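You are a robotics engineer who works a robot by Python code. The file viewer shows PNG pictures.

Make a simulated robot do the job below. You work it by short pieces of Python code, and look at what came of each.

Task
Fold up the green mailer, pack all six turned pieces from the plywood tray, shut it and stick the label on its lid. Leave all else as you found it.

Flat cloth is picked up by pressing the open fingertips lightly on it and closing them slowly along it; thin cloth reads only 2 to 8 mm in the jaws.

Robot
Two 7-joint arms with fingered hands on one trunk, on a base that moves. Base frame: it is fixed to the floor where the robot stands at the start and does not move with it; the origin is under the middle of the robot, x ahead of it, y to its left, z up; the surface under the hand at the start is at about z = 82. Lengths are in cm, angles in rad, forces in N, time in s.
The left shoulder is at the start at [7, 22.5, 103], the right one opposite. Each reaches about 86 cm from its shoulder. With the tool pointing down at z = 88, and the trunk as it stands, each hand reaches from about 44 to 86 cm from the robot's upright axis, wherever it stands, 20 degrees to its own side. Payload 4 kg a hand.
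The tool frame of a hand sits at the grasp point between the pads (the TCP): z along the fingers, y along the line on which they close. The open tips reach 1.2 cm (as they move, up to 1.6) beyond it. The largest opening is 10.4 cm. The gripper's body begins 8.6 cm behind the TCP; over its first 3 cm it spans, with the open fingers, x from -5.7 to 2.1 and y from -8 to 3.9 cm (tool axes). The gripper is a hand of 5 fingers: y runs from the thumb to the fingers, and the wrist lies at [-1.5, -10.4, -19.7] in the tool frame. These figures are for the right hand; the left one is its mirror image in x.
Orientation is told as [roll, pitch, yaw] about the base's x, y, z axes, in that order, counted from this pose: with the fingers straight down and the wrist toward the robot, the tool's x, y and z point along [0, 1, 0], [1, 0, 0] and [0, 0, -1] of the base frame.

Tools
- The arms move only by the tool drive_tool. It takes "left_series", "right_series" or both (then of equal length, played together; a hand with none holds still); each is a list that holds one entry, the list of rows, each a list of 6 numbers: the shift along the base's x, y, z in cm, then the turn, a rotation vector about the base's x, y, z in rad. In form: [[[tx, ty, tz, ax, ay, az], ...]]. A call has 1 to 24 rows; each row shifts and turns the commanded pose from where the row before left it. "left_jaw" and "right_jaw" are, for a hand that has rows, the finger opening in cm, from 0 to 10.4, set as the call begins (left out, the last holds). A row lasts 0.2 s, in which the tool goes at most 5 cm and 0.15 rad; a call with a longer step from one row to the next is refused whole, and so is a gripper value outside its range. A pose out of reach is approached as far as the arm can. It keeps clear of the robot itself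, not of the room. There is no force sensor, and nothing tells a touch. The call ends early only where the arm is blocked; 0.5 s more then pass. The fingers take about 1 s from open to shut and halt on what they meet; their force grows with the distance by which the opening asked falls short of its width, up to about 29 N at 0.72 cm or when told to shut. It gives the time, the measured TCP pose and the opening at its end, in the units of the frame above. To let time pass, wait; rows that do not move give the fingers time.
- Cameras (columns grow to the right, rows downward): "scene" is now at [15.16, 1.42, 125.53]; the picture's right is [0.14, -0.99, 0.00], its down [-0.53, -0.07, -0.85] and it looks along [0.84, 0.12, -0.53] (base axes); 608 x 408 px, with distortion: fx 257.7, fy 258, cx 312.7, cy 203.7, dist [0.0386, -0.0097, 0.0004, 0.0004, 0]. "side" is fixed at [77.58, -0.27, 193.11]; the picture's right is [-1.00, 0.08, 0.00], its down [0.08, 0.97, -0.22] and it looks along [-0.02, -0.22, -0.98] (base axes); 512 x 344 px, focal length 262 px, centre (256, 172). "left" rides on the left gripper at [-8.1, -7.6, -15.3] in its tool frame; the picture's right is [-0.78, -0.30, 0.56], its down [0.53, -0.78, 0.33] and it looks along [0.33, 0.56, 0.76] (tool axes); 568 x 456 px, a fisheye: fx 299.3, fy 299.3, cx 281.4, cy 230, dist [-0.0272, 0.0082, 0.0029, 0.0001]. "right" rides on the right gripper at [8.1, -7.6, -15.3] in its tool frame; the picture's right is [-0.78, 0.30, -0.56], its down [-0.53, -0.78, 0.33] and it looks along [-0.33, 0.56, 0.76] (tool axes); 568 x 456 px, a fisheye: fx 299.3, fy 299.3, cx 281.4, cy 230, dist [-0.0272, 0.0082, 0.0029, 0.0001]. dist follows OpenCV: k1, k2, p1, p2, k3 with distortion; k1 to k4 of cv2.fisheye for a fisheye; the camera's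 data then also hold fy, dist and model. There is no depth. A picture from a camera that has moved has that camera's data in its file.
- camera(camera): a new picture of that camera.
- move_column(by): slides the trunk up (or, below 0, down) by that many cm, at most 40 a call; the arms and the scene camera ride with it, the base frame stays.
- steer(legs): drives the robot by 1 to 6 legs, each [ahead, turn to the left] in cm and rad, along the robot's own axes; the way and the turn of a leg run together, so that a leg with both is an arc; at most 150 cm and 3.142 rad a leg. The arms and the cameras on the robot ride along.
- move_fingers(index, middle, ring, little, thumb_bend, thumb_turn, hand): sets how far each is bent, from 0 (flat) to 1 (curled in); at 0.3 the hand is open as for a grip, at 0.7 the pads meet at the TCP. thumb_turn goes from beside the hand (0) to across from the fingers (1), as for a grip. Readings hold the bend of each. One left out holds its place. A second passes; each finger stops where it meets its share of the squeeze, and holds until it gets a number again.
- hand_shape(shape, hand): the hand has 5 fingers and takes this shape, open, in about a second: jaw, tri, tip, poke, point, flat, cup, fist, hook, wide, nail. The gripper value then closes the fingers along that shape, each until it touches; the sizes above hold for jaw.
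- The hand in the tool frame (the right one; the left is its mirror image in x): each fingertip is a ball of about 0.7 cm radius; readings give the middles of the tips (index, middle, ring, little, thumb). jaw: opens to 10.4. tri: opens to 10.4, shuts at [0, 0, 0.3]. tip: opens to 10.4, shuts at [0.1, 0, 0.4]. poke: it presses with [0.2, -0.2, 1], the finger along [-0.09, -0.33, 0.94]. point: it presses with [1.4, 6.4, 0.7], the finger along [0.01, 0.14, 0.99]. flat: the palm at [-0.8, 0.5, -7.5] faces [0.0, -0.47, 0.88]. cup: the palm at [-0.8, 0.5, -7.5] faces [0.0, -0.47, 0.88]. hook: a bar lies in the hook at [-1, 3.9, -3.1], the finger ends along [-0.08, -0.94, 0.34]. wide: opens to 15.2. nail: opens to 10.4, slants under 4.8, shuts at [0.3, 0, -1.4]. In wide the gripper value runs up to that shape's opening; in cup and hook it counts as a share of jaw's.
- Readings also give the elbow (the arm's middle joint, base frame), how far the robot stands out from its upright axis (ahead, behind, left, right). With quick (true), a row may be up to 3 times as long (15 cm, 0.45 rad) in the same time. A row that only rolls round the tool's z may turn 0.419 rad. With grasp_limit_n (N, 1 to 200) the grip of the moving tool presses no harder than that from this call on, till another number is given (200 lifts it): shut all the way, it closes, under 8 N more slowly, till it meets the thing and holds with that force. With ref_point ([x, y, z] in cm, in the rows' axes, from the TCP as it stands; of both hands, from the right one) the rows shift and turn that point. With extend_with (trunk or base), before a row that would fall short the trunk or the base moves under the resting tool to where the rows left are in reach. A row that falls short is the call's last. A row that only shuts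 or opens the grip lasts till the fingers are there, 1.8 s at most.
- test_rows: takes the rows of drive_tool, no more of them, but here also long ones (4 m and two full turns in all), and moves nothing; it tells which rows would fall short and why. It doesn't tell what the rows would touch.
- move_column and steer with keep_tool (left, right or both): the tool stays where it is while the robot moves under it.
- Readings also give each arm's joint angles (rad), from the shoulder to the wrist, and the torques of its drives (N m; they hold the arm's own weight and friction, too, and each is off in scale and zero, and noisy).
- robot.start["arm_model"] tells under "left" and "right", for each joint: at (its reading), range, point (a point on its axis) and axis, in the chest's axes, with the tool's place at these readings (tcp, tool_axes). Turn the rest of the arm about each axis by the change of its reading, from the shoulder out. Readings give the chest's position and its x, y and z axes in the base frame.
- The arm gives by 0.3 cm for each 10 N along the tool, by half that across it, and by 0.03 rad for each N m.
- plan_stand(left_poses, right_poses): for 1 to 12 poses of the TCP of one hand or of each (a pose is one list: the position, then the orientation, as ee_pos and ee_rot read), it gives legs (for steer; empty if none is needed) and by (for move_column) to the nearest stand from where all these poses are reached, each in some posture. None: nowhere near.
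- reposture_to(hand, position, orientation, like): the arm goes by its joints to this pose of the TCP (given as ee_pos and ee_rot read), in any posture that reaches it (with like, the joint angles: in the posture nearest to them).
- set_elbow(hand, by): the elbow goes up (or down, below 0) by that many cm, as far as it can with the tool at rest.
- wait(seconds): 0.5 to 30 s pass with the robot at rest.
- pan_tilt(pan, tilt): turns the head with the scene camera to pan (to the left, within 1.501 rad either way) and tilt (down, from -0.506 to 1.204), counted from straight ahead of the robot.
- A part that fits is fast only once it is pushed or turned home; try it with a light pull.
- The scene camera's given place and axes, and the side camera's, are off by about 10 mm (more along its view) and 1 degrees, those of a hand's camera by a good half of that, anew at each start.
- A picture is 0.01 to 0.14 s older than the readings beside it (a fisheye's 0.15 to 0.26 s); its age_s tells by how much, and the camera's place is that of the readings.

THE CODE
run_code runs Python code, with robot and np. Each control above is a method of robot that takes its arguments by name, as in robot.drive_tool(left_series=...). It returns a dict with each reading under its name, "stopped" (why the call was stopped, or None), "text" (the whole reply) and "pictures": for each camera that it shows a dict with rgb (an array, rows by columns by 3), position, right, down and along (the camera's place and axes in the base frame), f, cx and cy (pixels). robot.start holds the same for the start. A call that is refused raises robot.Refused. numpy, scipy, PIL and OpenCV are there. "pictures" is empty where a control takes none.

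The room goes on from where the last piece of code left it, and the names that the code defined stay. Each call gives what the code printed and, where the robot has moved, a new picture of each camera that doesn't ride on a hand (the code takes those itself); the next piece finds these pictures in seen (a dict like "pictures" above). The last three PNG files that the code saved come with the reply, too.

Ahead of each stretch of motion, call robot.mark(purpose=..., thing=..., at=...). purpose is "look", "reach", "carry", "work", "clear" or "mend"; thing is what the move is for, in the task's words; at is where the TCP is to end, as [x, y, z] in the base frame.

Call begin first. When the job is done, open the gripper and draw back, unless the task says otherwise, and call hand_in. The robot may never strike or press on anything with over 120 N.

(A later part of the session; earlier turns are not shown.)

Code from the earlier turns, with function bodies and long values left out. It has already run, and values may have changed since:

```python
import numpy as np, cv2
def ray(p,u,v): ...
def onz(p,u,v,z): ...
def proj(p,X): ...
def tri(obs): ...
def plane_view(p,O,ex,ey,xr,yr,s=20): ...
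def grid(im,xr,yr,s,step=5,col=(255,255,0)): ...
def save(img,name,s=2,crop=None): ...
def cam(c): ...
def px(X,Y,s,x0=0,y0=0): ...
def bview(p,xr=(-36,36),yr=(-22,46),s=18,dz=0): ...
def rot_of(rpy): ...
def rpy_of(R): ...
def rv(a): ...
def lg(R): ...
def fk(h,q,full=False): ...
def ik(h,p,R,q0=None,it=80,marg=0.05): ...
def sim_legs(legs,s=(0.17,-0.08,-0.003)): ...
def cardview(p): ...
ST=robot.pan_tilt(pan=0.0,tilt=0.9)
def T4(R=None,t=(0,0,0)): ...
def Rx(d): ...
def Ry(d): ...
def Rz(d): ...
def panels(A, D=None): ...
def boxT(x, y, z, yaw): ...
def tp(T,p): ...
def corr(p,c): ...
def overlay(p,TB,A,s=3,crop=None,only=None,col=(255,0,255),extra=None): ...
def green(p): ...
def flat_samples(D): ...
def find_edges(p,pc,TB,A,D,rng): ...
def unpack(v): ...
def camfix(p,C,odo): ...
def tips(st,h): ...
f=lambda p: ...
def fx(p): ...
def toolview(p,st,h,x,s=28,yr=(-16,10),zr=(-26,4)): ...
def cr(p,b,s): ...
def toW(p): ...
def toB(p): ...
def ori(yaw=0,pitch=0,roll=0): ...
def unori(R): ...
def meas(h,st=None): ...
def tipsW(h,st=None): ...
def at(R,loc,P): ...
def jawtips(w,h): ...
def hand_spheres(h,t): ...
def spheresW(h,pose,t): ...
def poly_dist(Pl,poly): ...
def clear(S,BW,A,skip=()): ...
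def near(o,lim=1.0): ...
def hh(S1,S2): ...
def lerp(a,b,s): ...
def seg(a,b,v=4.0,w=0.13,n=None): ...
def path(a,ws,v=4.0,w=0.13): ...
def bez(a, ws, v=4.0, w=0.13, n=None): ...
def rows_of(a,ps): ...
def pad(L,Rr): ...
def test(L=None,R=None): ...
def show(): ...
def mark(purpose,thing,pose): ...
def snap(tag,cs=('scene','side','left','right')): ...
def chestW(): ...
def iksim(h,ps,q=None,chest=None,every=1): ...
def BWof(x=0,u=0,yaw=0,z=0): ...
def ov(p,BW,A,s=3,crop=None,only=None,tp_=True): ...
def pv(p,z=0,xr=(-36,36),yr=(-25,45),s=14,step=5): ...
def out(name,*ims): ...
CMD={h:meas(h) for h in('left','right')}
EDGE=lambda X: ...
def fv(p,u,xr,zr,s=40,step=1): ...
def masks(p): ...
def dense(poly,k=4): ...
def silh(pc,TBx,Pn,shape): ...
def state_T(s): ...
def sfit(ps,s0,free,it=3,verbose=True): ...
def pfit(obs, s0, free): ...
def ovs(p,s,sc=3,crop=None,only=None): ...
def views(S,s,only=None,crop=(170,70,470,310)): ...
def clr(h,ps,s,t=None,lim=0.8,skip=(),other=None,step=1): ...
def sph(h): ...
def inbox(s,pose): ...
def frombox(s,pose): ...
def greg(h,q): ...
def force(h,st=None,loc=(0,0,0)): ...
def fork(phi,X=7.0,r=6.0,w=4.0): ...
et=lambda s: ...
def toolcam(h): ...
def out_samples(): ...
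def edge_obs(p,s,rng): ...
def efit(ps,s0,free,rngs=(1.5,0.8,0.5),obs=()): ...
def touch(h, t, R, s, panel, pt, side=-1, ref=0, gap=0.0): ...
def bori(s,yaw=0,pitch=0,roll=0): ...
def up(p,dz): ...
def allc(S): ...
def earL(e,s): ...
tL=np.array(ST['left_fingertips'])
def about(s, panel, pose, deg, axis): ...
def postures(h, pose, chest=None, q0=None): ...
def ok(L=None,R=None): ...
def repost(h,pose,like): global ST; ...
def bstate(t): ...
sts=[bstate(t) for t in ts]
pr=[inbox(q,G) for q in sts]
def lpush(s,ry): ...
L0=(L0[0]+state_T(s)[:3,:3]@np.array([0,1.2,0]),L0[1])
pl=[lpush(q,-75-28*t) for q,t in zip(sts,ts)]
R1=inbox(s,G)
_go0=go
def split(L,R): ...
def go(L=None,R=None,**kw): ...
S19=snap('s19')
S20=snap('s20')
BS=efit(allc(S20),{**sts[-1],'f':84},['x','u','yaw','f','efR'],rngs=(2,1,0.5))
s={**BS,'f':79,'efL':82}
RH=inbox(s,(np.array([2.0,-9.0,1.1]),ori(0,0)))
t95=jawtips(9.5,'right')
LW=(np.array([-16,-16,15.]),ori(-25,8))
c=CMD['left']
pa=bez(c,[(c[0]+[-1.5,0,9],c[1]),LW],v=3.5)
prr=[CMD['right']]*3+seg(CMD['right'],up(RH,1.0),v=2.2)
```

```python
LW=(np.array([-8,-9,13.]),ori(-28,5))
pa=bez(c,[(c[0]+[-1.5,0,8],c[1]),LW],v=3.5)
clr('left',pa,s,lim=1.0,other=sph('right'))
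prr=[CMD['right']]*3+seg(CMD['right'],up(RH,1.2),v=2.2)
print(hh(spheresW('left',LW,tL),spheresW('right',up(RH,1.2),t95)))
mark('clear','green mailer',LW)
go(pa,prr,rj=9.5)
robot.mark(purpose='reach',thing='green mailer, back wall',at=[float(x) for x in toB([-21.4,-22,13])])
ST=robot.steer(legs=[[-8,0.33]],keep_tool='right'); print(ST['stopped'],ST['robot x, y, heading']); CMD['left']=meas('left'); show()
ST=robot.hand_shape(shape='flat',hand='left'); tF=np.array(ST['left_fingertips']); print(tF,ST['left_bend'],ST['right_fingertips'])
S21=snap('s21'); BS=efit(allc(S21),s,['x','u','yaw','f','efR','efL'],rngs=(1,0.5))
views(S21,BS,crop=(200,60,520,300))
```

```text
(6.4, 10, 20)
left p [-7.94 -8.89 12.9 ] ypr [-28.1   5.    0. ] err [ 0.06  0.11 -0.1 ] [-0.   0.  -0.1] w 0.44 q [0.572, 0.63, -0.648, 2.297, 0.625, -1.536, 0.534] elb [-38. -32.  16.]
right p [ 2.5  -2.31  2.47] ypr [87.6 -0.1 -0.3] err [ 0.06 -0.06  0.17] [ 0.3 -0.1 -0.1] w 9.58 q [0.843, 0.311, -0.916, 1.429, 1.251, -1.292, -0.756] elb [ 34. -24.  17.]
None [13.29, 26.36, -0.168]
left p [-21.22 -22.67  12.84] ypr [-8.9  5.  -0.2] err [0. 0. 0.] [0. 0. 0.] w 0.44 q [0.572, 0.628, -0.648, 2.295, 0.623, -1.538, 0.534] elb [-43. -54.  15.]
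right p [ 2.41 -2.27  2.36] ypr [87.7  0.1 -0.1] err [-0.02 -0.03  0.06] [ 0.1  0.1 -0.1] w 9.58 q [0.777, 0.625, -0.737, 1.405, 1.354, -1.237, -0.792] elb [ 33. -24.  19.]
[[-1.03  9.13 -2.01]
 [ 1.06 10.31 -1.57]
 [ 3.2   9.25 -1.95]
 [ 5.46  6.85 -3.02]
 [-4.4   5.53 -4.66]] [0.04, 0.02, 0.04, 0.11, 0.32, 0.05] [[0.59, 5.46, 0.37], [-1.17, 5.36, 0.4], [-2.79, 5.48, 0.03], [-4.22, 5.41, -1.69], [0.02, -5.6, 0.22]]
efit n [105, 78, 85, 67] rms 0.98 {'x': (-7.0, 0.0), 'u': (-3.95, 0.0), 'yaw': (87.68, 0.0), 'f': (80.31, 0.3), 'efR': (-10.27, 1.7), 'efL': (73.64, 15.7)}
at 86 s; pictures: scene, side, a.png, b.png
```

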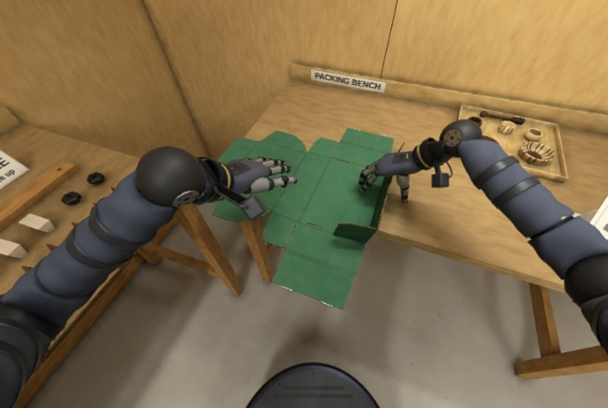

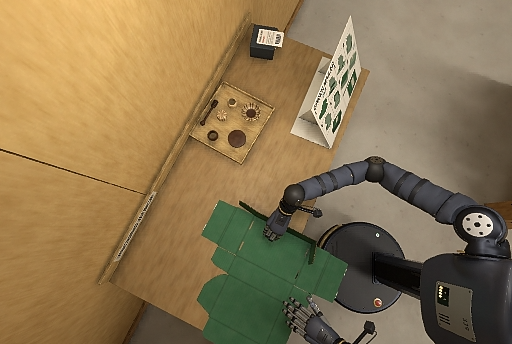

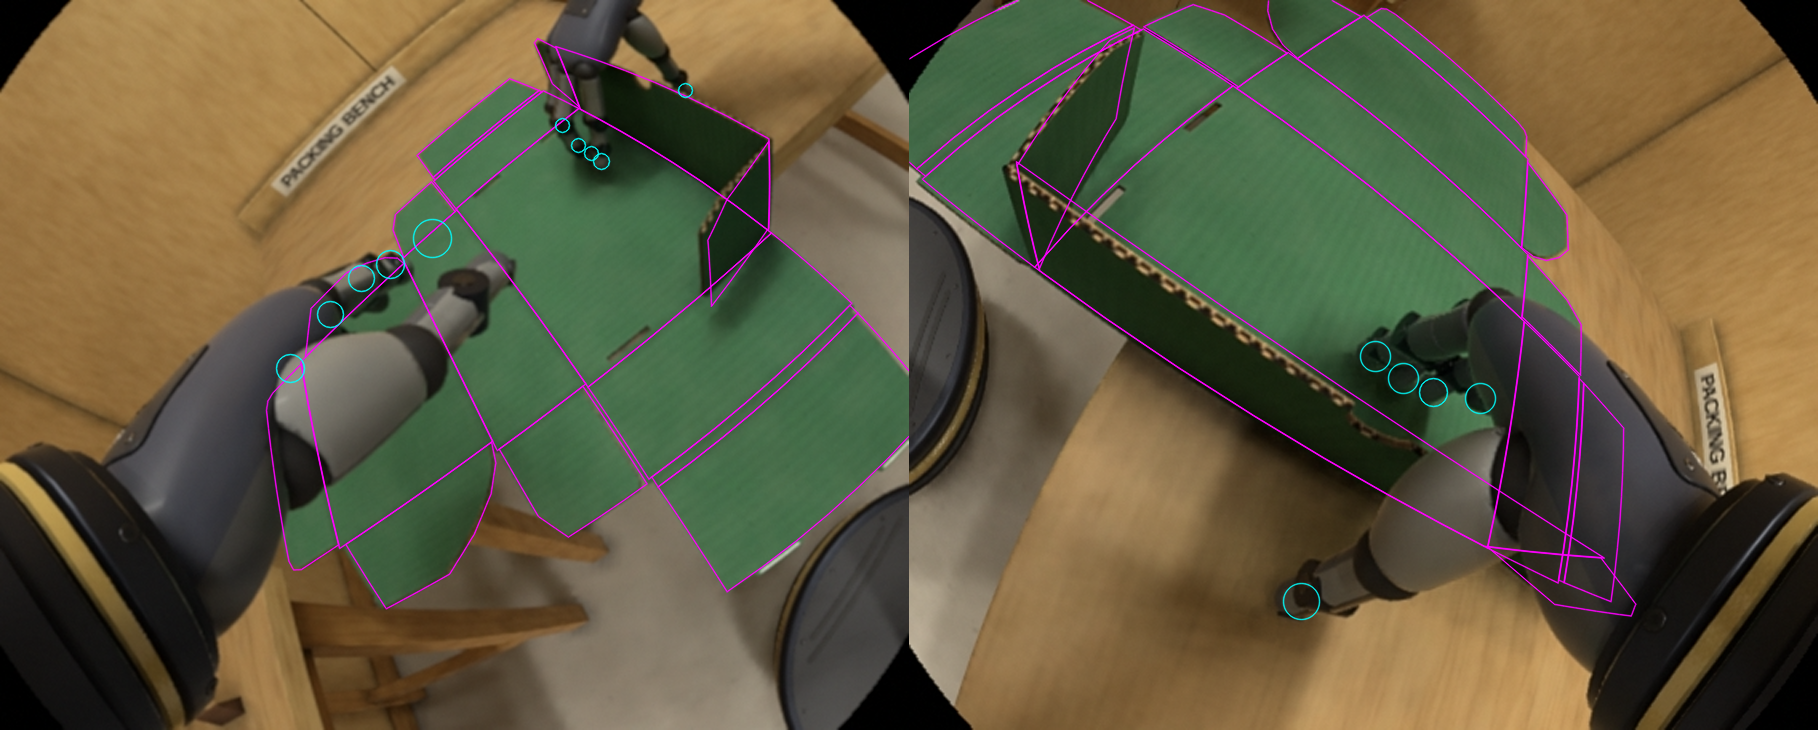

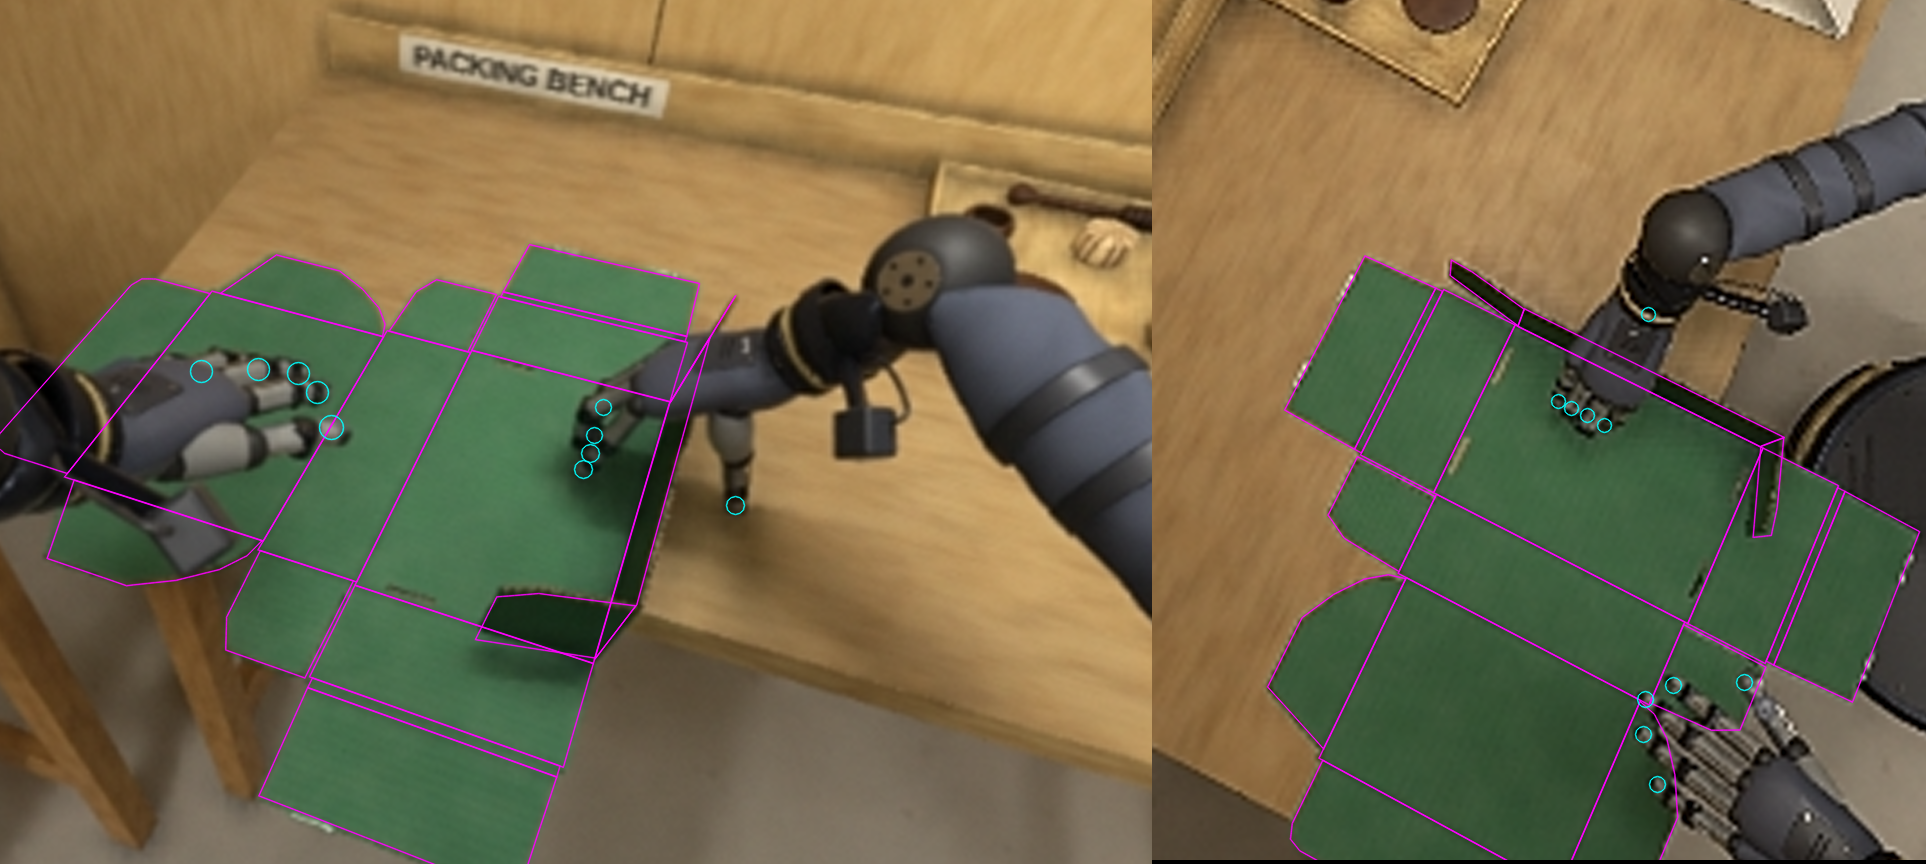

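```python
ST=robot.wait(seconds=0.5); tF=np.array(ST['left_fingertips']); print(tF,ST['left_bend'])
S21=snap('s21b')
out('a.png',ov(S21['left'],None,{},3,(130,130,400,380)),ov(S21['scene'],None,{},6,(190,140,320,230)))
```

```text
[[-1.23  9.52 -2.59]
 [ 1.1  10.6  -1.89]
 [ 3.3   9.87 -2.46]
 [ 5.48  7.43 -3.55]
 [-4.02  5.58 -4.61]] [0.0, 0.0, 0.0, 0.01, 0.71, 0.0]
at 87 s; pictures: scene, side, a.png
```

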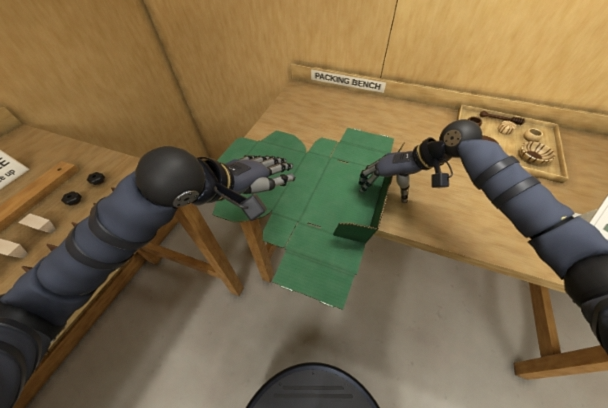

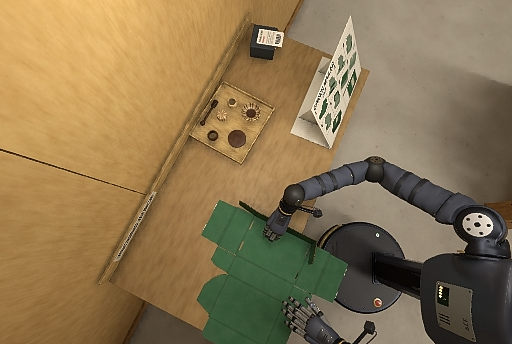

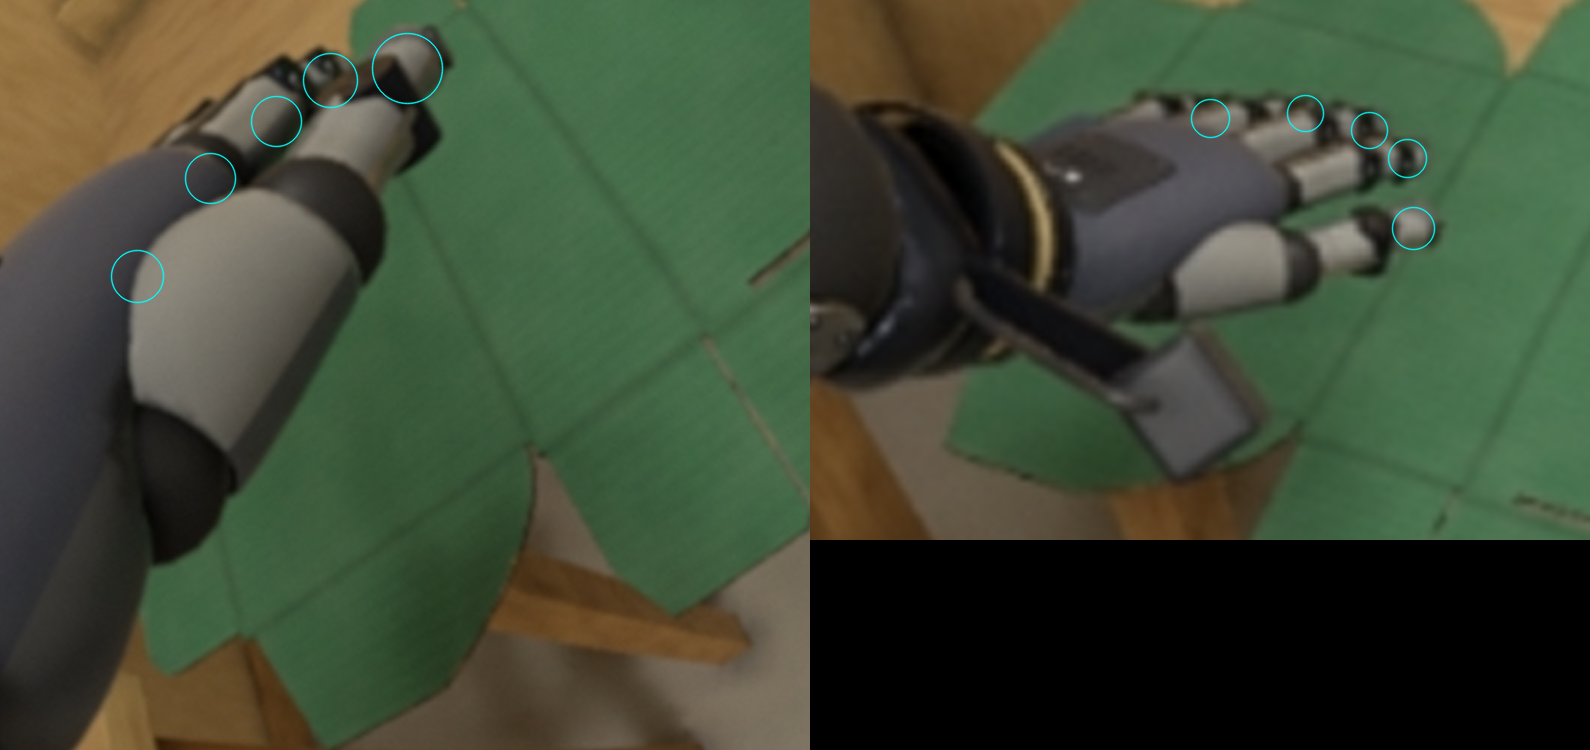

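```python
s4=open('util4.py').read()
s4=s4.replace("    K=B+d*0.5+n*hh;","    if t[4][0]>2.5: B=np.array([1.0,-2.8,-9.4]); d=t[4]-B; n=np.array([0.9,-0.4,0]); hh=0.9\n    K=B+d*0.5+n*hh;")
open('util4.py','w').write(s4)
exec(s4[s4.index('def hand_spheres'):s4.index('def spheresW')])
BS={**BS,'efL':80}; s=dict(BS)
RH=inbox(s,(np.array([2.0,-9.0,1.1]),ori(0,0))); SR=spheresW('right',RH,ST['right_fingertips'])
for b in (120,130,135,140,145): print(b,near(clear(SR,state_T(s),{**s,'b':b},skip=('base','f')),3))
def backpose(b,s):
    R=bori(s,np.interp(b,[0,40,90,145],[-122,-128,-135,-135]),np.interp(b,[0,30,90,145],[42,30,10,-2]))
    return touch('left',tF,R,{**s,'b':b},'b',(np.interp(b,[0,12,35],[-12.2,-12,-10.3]),np.interp(b,[0,60,145],[5.2,5.8,5.6])))
bs=[0,7,14,22,31,40,50,60,70,80,90,100,110,120,128,135,142]; pb=[backpose(b,s) for b in bs]
for b,p in zip(bs,pb):
    S=spheresW('left',p,tF); print(b,frombox(s,(p[0]+p[1]@tF[0],p[1]))[0].round(1),near(clear(S,state_T(s),{**s,'b':b}),1.5),hh(S,SR)[0])
B0=up(pb[0],-0.6); fw=B0[1]@np.array([0,0.88,0.47]); fw[2]=0; fw/=np.linalg.norm(fw)
B1=(B0[0]-fw*13.5+[0,0,-0.5],B0[1])
pa=bez(CMD['left'],[(np.array([B1[0][0],B1[0][1]-1,8.]),ori(-25,22)),(B1[0]+[0,-1,0],B1[1]),B1],v=3.5)+seg(B1,B0,v=3.5)
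clr('left',pa,s,tF,lim=2.5)
iksim('left',pa+pb,every=3); print(ok(pa+pb))
```

```text
120 {'table': (0.3, 1)}
130 {'table': (0.3, 1)}
135 {'table': (0.3, 1), 't': (1.1, 21), 'l': (2.4, 20)}
140 {'t': (-1.4, 21), 'table': (0.3, 1), 'l': (0.9, 20)}
145 {'t': (-3.6, 21), 'l': (-0.6, 20), 'table': (0.3, 1)}
0 [-12.2  13.8  -1.3] {'ebL': (-0.9, 10), 'dL': (-0.2, 13), 'b': (-0.0, 10), 'l': (0.1, 11), 'table': (0.6, 2)} 20.5
7 [-12.1  14.   -0.6] {'ebL': (-0.8, 10), 'b': (-0.0, 10), 'dL': (0.2, 11), 'l': (0.3, 11), 'table': (0.5, 2)} 20.5
14 [-11.9  14.1  -0. ] {'ebL': (-0.6, 10), 'b': (-0.0, 10), 'dL': (0.1, 10), 'table': (0.2, 2), 'l': (0.6, 11)} 20.4
22 [-11.3  14.2   0.6] {'dL': (-0.4, 10), 'ebL': (-0.2, 10), 'b': (-0.0, 10), 'table': (0.3, 2), 'l': (0.7, 10)} 20.1
31 [-10.6  14.1   1.5] {'dL': (-0.4, 10), 'b': (-0.0, 10), 'ebL': (0.0, 10), 'l': (0.2, 10), 'table': (0.9, 3)} 19.7
40 [-10.3  13.8   2.6] {'dL': (-0.2, 10), 'b': (-0.0, 10), 'l': (0.0, 10), 'ebL': (0.2, 10)} 19.2
50 [-10.3  13.1   3.7] {'dL': (-0.1, 10), 'l': (-0.0, 10), 'b': (-0.0, 10), 'ebL': (0.3, 10)} 18.5
60 [-10.3  12.3   4.5] {'b': (-0.0, 0), 'l': (0.2, 10), 'dL': (0.2, 10), 'ebL': (0.3, 4)} 17.7
70 [-10.3  11.5   5.1] {'b': (-0.0, 0), 'l': (0.5, 10), 'dL': (0.5, 10), 'ebL': (0.5, 4)} 16.9
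80 [-10.3  10.5   5.5] {'b': (-0.0, 0), 'l': (0.7, 10), 'ebL': (0.7, 4), 'dL': (0.8, 10)} 16.1
90 [-10.3   9.6   5.7] {'b': (-0.0, 0), 'l': (0.9, 10), 'ebL': (1.0, 4), 'dL': (1.1, 10)} 15.2
100 [-10.3   8.5   5.8] {'b': (-0.0, 0), 'l': (1.0, 10), 'ebL': (1.2, 4), 'dL': (1.3, 10)} 14.4
110 [-10.3   7.5   5.7] {'b': (-0.0, 0), 'l': (1.2, 10), 'ebL': (1.4, 4)} 13.6
120 [-10.3   6.6   5.4] {'b': (-0.0, 0), 'l': (1.4, 10)} 12.8
128 [-10.3   5.9   5. ] {'b': (-0.0, 0), 'l': (1.4, 0)} 12.3
135 [-10.3   5.3   4.6] {'b': (-0.0, 0), 'l': (1.4, 0)} 11.9
142 [-10.3   4.8   4.2] {'b': (-0.0, 1), 'l': (1.5, 0)} 11.6
  left 7 [-32.7 -30.9  -7.5] {'dL': (1.4, 2)} 
  left 8 [-32.9 -30.5 -10.6] {'dL': (2.1, 2)} 
  left 9 [-31.  -27.7 -10.5] {'dL': (1.1, 2)} 
  left 10 [-29.1 -24.9 -10.4] {'dL': (0.6, 13), 'ebL': (1.6, 0)} 
  left 11 [-27.2 -22.1 -10.3] {'dL': (0.5, 13), 'ebL': (0.5, 10), 'b': (0.9, 1), 'l': (0.9, 2)} 
  left 12 [-25.3 -19.3 -10.1] {'ebL': (-0.7, 10), 'dL': (0.4, 13), 'b': (0.5, 10), 'l': (0.6, 11), 'table': (0.6, 2)} 
0 [ 0.42  0.78 -0.56  2.34  0.68 -1.32  0.45] 0.0 0.0 elbow [-45. -60.  16.]
3 [-0.09  1.17 -0.4   2.22  0.9  -0.44  0.08] 0.0 0.0 elbow [-49. -72.  24.]
6 [ 0.53  1.28 -1.45  1.81  0.73  0.43  0.2 ] 0.0 0.0 elbow [-51. -68.  28.]
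9 [ 0.53  1.03 -1.51  1.44  0.6   0.71  0.26] 0.0 0.0 elbow [-49. -63.  21.]
12 [ 0.63  0.83 -1.49  1.38  0.62  0.53  0.27] 0.0 0.0 elbow [-46. -57.  18.]
15 [ 0.76  0.91 -1.58  1.49  0.57  0.4   0.38] 0.0 0.0 elbow [-48. -57.  22.]
18 [ 1.14  0.93 -1.9   1.61  0.45  0.25  0.68] 0.0 0.0 elbow [-50. -54.  28.]
21 [ 1.58  0.84 -2.3   1.74  0.4   0.14  0.94] 0.0 0.0 elbow [-50. -49.  36.]
24 [ 1.83  0.64 -2.53  1.8   0.45  0.09  1.09] 0.0 0.0 elbow [-46. -44.  43.]
27 [ 1.88  0.52 -2.56  1.83 -1.15  0.04  2.82] 0.0 0.0 elbow [-44. -42.  45.]
29 [ 1.89  0.46 -2.56  1.82 -1.28  0.08  2.99] 0.2 0.01 elbow [-42. -40.  45.]
True
at 87 s; pictures: scene, side
```

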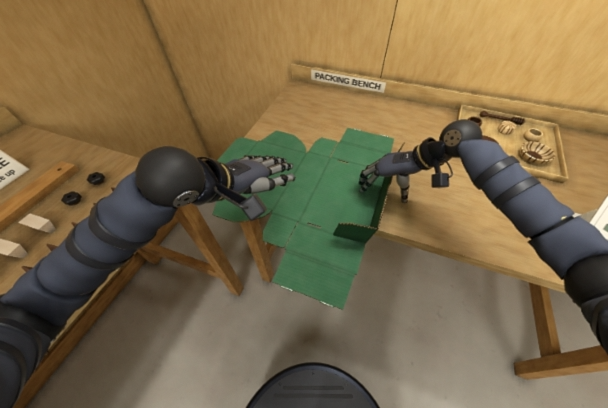

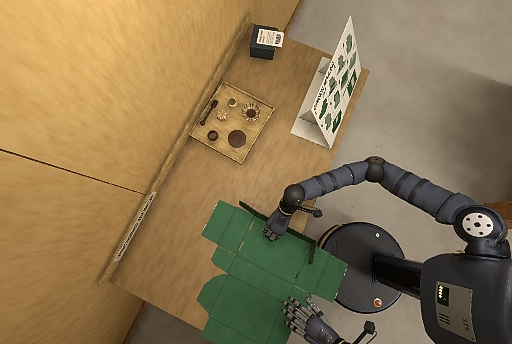

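```python
s4=open('util4.py').read()
s4=s4.replace("M=np.array([[1.0,3.0,-8.1],[-1.2,3.2,-8.1],[-3.0,2.7,-7.8],[-4.5,2.0,-7.4]]); LL=[(4.8,4.2),(5.0,4.3),(4.9,3.9),(4.0,3.2)]","M=np.array([[1.0,2.7,-8.3],[-1.2,3.2,-8.1],[-3.0,2.7,-8.0],[-4.5,1.8,-7.9]]); LL=[(4.7,4.2),(5.1,4.5),(4.9,4.1),(4.2,3.0)]")
open('util4.py','w').write(s4); exec(s4[s4.index('def hand_spheres'):s4.index('def spheresW')])
def iktrace(h,ps,q=None,chest=None):
    o,C=chest or chestW(); q=np.array(ST[h+'_joint angles']) if q is None else q; Q=[];E=[];El=[]
    for p,R in ps:
        q,e1,e2,pts=ik(h,C.T@(p-o),C.T@R,q,marg=0.01); Q.append(q);E.append(e1+10*e2);El.append(pts[3]@C.T+o)
    return np.array(Q),np.array(E),np.array(El)
def swivel(h,pose,q,z,chest=None):
    # slide the elbow toward height z with the tool at rest
    o,C=chest or chestW(); q=np.array(q)
    for _ in range(150):
        q,e1,e2,pts=ik(h,C.T@(pose[0]-o),C.T@pose[1],q,marg=0.01); pp,RR,pts,axs=fk(h,q,True); ez=pts[3][2]+o[2]
        if abs(ez-z)<0.3: break
        J=np.vstack([np.cross(axs,pp-pts).T/30,axs.T]); n=np.linalg.svd(J)[2][-1]; dz=(np.cross(axs[:3],pts[3]-pts[:3])[:,2]*n[:3]).sum()
        if abs(dz)<1.5: break
        q=q+n*0.03*np.sign(dz*(z-ez))
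    return q
def mkback(y0,y1,p0):
    def backpose(b,s):
        R=bori(s,np.interp(b,[0,40,90,145],[y0,y0-4,y1,y1]),np.interp(b,[0,30,90,145],[p0,p0-14,10,-2]))
        return touch('left',tF,R,{**s,'b':b},'b',(np.interp(b,[0,14,40],[-12.2,-12,-10.3]),np.interp(b,[0,60,145],[5.2,5.8,5.6])))
    pb=[backpose(b,s) for b in bs]
    B0=up(pb[0],-0.6); fw=B0[1]@np.array([0,0.88,0.47]); fw[2]=0; fw/=np.linalg.norm(fw)
    B1=(B0[0]-fw*13.5+[0,0,-0.5],B0[1])
    pa=bez(CMD['left'],[(np.array([B1[0][0],B1[0][1]-1,8.]),ori(-15,22)),(B1[0]+[0,-1,0],B1[1]),B1],v=3.5)+seg(B1,B0,v=3.5)
    return backpose,pa,pb
o,Cc=chestW()
for y0,y1 in((-122,-133),(-108,-125)):
  bp,pa,pb=mkback(y0,y1,48)
  for dz in(0,-10,-18):
    ch=(o+[0,0,dz],Cc); q=iktrace('left',[CMD['left']],chest=ch)[0][0]
    for ez in(None,-30):
        q1=q if ez is None else swivel('left',CMD['left'],q,ez,ch)
        Q,E,El=iktrace('left',pa+pb,q1,ch); print(y0,dz,ez,'maxerr',E.max().round(1),'q6',Q[:,5].min().round(2),Q[:,5].max().round(2),'q0',q1.round(1),'end',Q[-1].round(1),'elb',El[len(pa)].round(0),El[-1].round(0))
```

```text
-122 0 None maxerr 0.0 q6 -1.34 0.87 q0 [ 0.6  0.6 -0.6  2.3  0.6 -1.5  0.5] end [ 1.9  0.5 -2.6  1.9  1.1 -0.1  0.6] elb [-44. -59.  15.] [-42. -40.  45.]
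-122 0 -30 maxerr 0.0 q6 -1.73 -1.05 q0 [ 0.3  0.  -0.2  2.3  0.3 -1.8 -0.1] end [ 0.4  0.3 -0.4  1.9  0.8 -1.5 -0.5] elb [-24. -61.   5.] [-32. -54.   8.]
-122 -10 None maxerr 0.0 q6 -1.66 -0.31 q0 [ 0.8  0.5 -0.6  2.3  0.8 -1.8  0.6] end [ 0.8  0.7 -0.8  2.   1.2 -1.4 -0.1] elb [-35. -66.  -2.] [-45. -50.  10.]
-122 -10 -30 maxerr 0.0 q6 -1.89 -0.95 q0 [ 0.7  0.3 -0.4  2.3  0.6 -2.   0.4] end [ 0.6  0.4 -0.5  2.   1.  -1.6 -0.3] elb [-27. -65.  -5.] [-38. -49.   4.]
-122 -18 None maxerr 0.0 q6 -1.88 -0.86 q0 [ 1.1  0.5 -0.5  2.2  1.  -2.   0.6] end [ 0.9  0.5 -0.6  2.   1.2 -1.7 -0.1] elb [-32. -65. -11.] [-41. -46.   2.]
-122 -18 -30 maxerr 0.0 q6 -1.91 -0.9 q0 [ 1.1  0.4 -0.5  2.2  1.  -2.   0.6] end [ 0.9  0.5 -0.5  2.   1.2 -1.7 -0.1] elb [-31. -65. -12.] [-41. -45.   1.]
-108 0 None maxerr 0.0 q6 -1.35 0.58 q0 [ 0.6  0.6 -0.6  2.3  0.6 -1.5  0.5] end [ 1.5  0.7 -2.   1.9  1.  -0.6  0.5] elb [-37. -66.   9.] [-48. -46.  35.]
-108 0 -30 maxerr 0.0 q6 -1.72 -0.65 q0 [ 0.3  0.  -0.2  2.3  0.3 -1.8 -0.1] end [ 0.3  0.3 -0.4  1.9  0.7 -1.5 -0.3] elb [-21. -66.   5.] [-33. -55.   8.]
-108 -10 None maxerr 1.0 q6 -1.67 0.47 q0 [ 0.8  0.5 -0.6  2.3  0.8 -1.8  0.6] end [ 0.9  0.7 -0.9  2.1  1.1 -1.3  0.1] elb [-43. -67.   4.] [-45. -50.  11.]
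-108 -10 -30 maxerr 1.0 q6 -1.9 -0.59 q0 [ 0.7  0.3 -0.4  2.3  0.6 -2.   0.4] end [ 0.6  0.4 -0.5  2.1  0.9 -1.7 -0.1] elb [-26. -69.  -5.] [-36. -50.   2.]
-108 -18 None maxerr 2.4 q6 -1.95 -0.82 q0 [ 1.1  0.5 -0.5  2.2  1.  -2.   0.6] end [ 0.7  0.2 -0.4  2.1  0.9 -1.9 -0.1] elb [-22. -67. -13.] [-34. -44.  -3.]
-108 -18 -30 maxerr 2.4 q6 -1.98 -0.88 q0 [ 1.1  0.4 -0.5  2.2  1.  -2.   0.6] end [ 0.7  0.2 -0.3  2.1  0.9 -2.  -0.1] elb [-20. -66. -13.] [-33. -44.  -4.]
at 87 s; pictures: none, as the robot has not moved
```

```python
def elbow(h,by):
    global ST
    ST=robot.set_elbow(hand=h,by=by); show()
backpose,pa,pb=mkback(-122,-133,48)
for b,p in zip(bs[:8],pb):
    S=spheresW('left',p,tF); print(b,frombox(s,(p[0]+p[1]@tF[0],p[1]))[0].round(1),near(clear(S,state_T(s),{**s,'b':b}),1.0))
clr('left',pa,s,tF,lim=2.0)
mark('reach','green mailer, back wall',pa[-1])
elbow('left',-9.5)
Q,E,El=iktrace('left',pa+pb); print(E.max(),Q[:,5].max(),Q[-1])
n=len(pa)-2
go(pa[:n],seg(CMD['right'],up(RH,-0.95),n=n))
print(force('right',loc=(0,5,1)),ST['right_fingertips'])
S22=snap('s22'); BS=efit(allc(S22),s,['x','u','yaw','f'],rngs=(1,0.5))
views(S22,BS,crop=(170,90,490,330))
```

```text
0 [-12.2  13.8  -1.3] {'b': (-0.0, 1), 'l': (0.1, 2), 'dL': (0.2, 11), 'ebL': (0.3, 11), 'table': (0.7, 2)}
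7 [-12.1  14.   -0.4] {'b': (-0.0, 1), 'ebL': (0.2, 10), 'l': (0.2, 11), 'dL': (0.2, 11), 'table': (0.5, 2)}
14 [-12.   14.    0.4] {'b': (-0.0, 0), 'ebL': (0.1, 10), 'l': (0.3, 11), 'dL': (0.3, 11), 'table': (0.6, 2)}
22 [-11.5  14.    1.1] {'b': (-0.0, 0), 'ebL': (0.1, 10), 'l': (0.5, 11), 'dL': (0.7, 11), 'table': (0.9, 3)}
31 [-10.9  13.8   2. ] {'b': (-0.0, 0), 'ebL': (0.3, 10), 'dL': (0.6, 10), 'l': (0.8, 11)}
40 [-10.3  13.5   2.9] {'b': (-0.0, 0), 'ebL': (0.3, 4), 'dL': (0.6, 10), 'l': (0.6, 10)}
50 [-10.3  13.    3.8] {'b': (-0.0, 0), 'ebL': (0.3, 4), 'dL': (0.7, 10), 'l': (0.7, 10)}
60 [-10.3  12.3   4.5] {'b': (-0.0, 0), 'ebL': (0.3, 4), 'l': (0.8, 10), 'dL': (0.9, 10)}
  left 7 [-32.2 -30.2  -8. ] {'dL': (1.3, 2)} 
  left 9 [-30.5 -26.9 -11.1] {'dL': (1.1, 2)} 
  left 10 [-28.6 -24.1 -11. ] {'dL': (0.8, 1), 'ebL': (1.7, 0)} 
  left 11 [-26.7 -21.4 -10.8] {'dL': (0.7, 1), 'b': (0.8, 1), 'ebL': (0.9, 1), 'l': (0.9, 2)} 
  left 12 [-24.8 -18.6 -10.7] {'b': (0.6, 1), 'table': (0.7, 2), 'l': (0.7, 2), 'dL': (0.8, 11), 'ebL': (0.9, 11)} 
left p [-21.25 -22.68  12.81] ypr [-8.9  5.  -0.2] err [-0.03 -0.01 -0.03] [-0.1 -0.  -0. ] w 0.0 q [0.326, 0.168, -0.272, 2.295, 0.367, -1.799, 0.056] elb [-29. -54.   7.]
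right p [ 2.43 -2.26  2.35] ypr [87.7  0.1 -0.1] err [-0.01 -0.02  0.05] [ 0.1  0.1 -0.1] w 9.58 q [0.775, 0.625, -0.737, 1.403, 1.354, -1.236, -0.794] elb [ 34. -24.  19.]
0.001900063074726874 -0.8474485986772312 [ 0.45   0.431 -0.547  1.857  0.894 -1.411 -0.407]
left p [-28.59 -24.26 -10.88] ypr [-34.   48.3   0. ] err [ 0.02 -0.12  0.08] [ 0.2 -0.2  0.3] w 0.0 q [-0.073, 0.234, 0.126, 1.306, 1.881, -1.1, -1.864] elb [-27. -67.   6.]
right p [ 2.12 -2.15  1.11] ypr [87.6  1.8 -0.7] err [0.05 0.17 0.96] [ 0.8  1.8 -0.1] w 9.5 q [0.747, 0.613, -0.728, 1.381, 1.36, -1.192, -0.834] elb [ 33. -25.  19.]
[ 5.  -1.2 14.7] [[0.59, 5.46, 0.37], [-1.06, 5.33, 0.45], [-2.79, 5.48, 0.03], [-4.22, 5.41, -1.69], [0.02, -5.6, 0.22]]
efit n [95, 82, 34, 54] rms 1.31 {'x': (-7.0, 0.0), 'u': (-3.94, 0.0), 'yaw': (87.77, 0.1), 'f': (80.26, 0.3)}
at 92 s; pictures: scene, side, a.png, b.png
```

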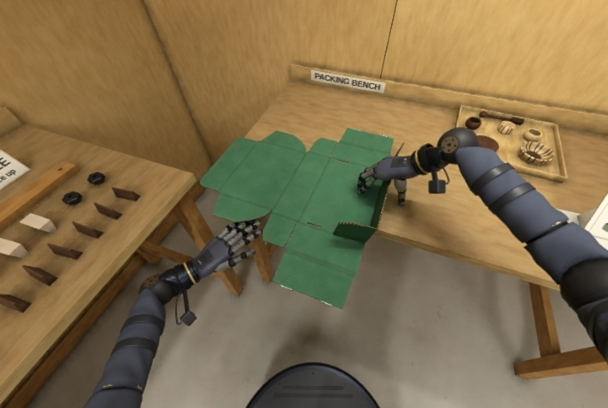

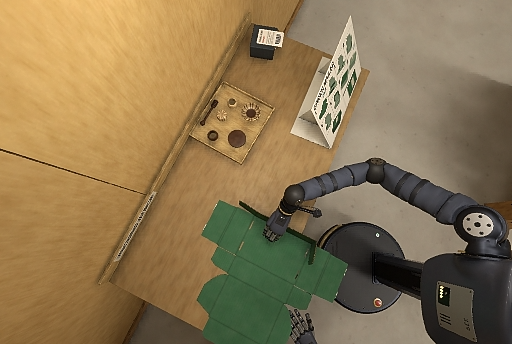

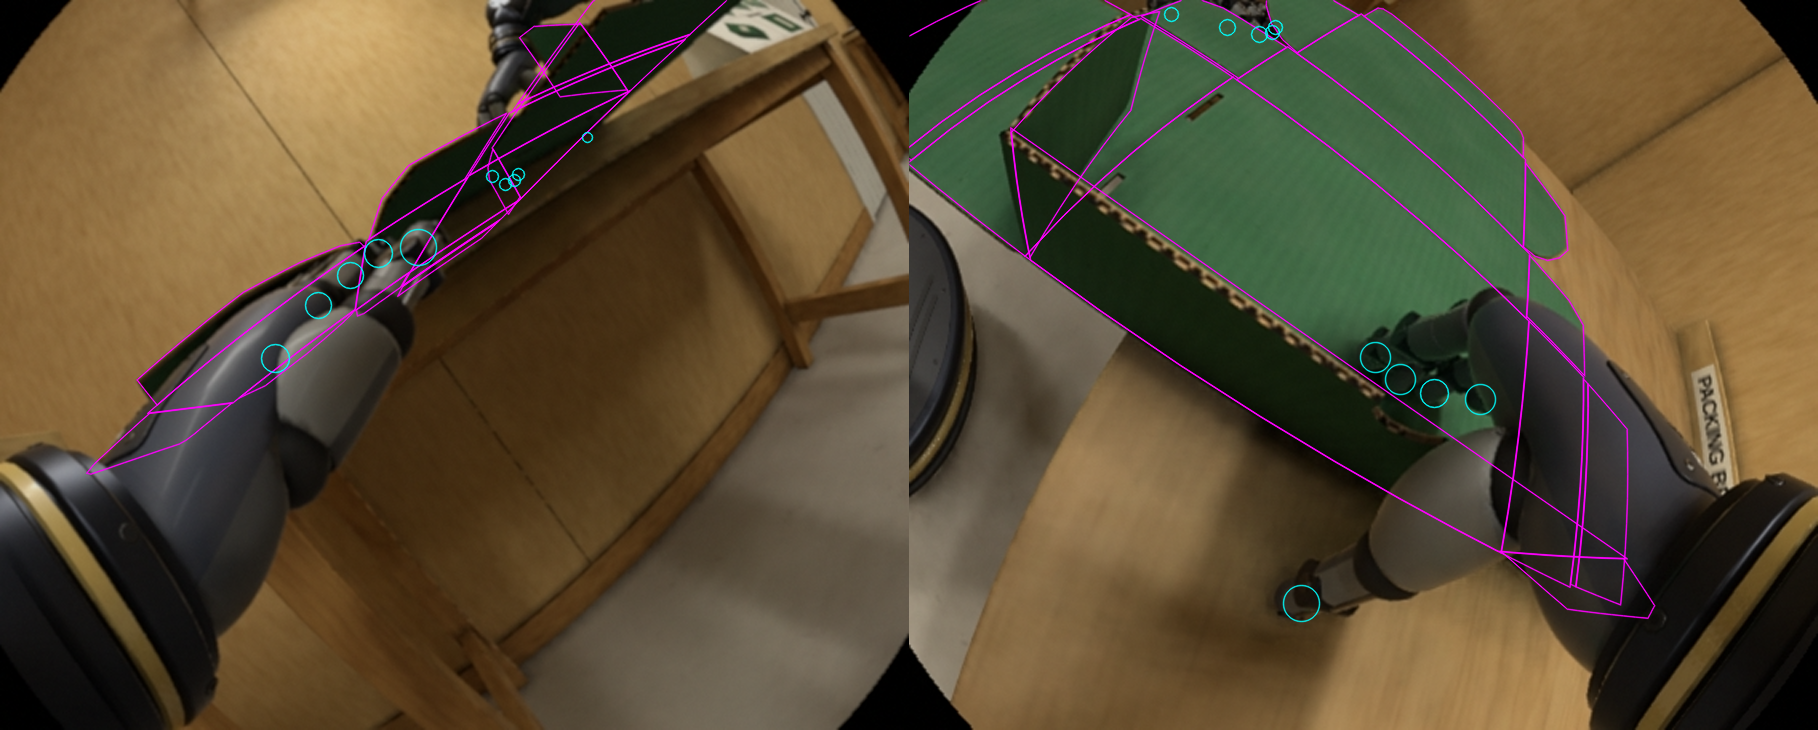

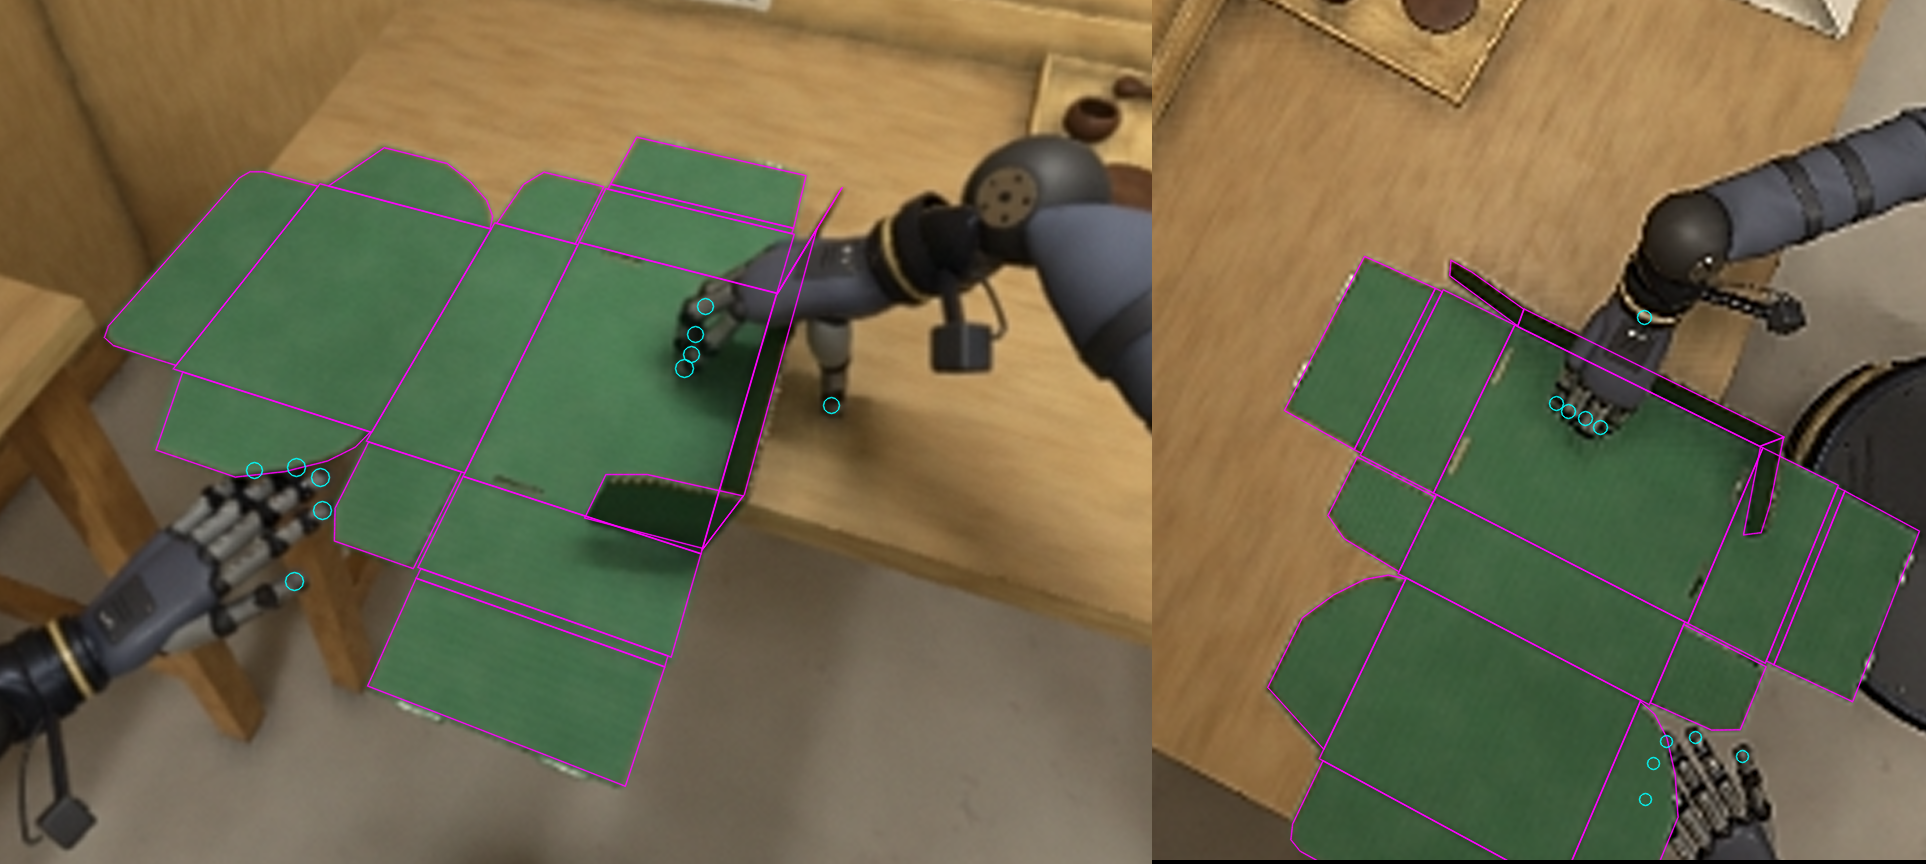

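```python
mark('work','green mailer, back wall',pb[-1])
go(pa[n:]+pb[:11])
print(force('right',loc=(0,5,1)),force('left',loc=tF[0]),ST['left_fingertips'])
S23=snap('s23'); BS=efit(allc(S23),{**s,'b':90,'l':-3},['x','u','yaw','f','b','l','t'],rngs=(2,1,0.5))
views(S23,BS,crop=(170,60,490,300))
```

```text
left p [-24.71 -19.62   1.44] ypr [-44.5  10.    0. ] err [-0.55 -0.36 -0.09] [ 0.  -0.   0.9] w 0.0 q [0.347, 0.553, -0.419, 1.798, 1.129, -1.182, -0.627] elb [-40. -58.  11.]
right p [ 1.85 -2.03  2.44] ypr [87.2  4.3 -1.5] err [-0.23  0.29  2.29] [ 1.7  4.2 -0.4] w 9.41 q [0.742, 0.625, -0.702, 1.4, 1.386, -1.176, -0.845] elb [ 34. -25.  18.]
[ 9.7 -0.5 34.3] [-9.  -2.9 -5.8] [[-1.12, 9.57, -2.53], [1.15, 10.34, -1.62], [3.15, 9.79, -2.4], [5.48, 7.43, -3.55], [-4.02, 5.58, -4.61]]
efit n [42, 48, 39, 16] rms 1.9 {'x': (-7.52, 0.0), 'u': (-3.4, 0.0), 'yaw': (85.01, 0.1), 'f': (71.15, 0.4), 'b': (86.18, 1.0), 'l': (19.06, 1.8), 't': (0.0, 12.0)}
at 95 s; pictures: scene, side, a.png, b.png
```

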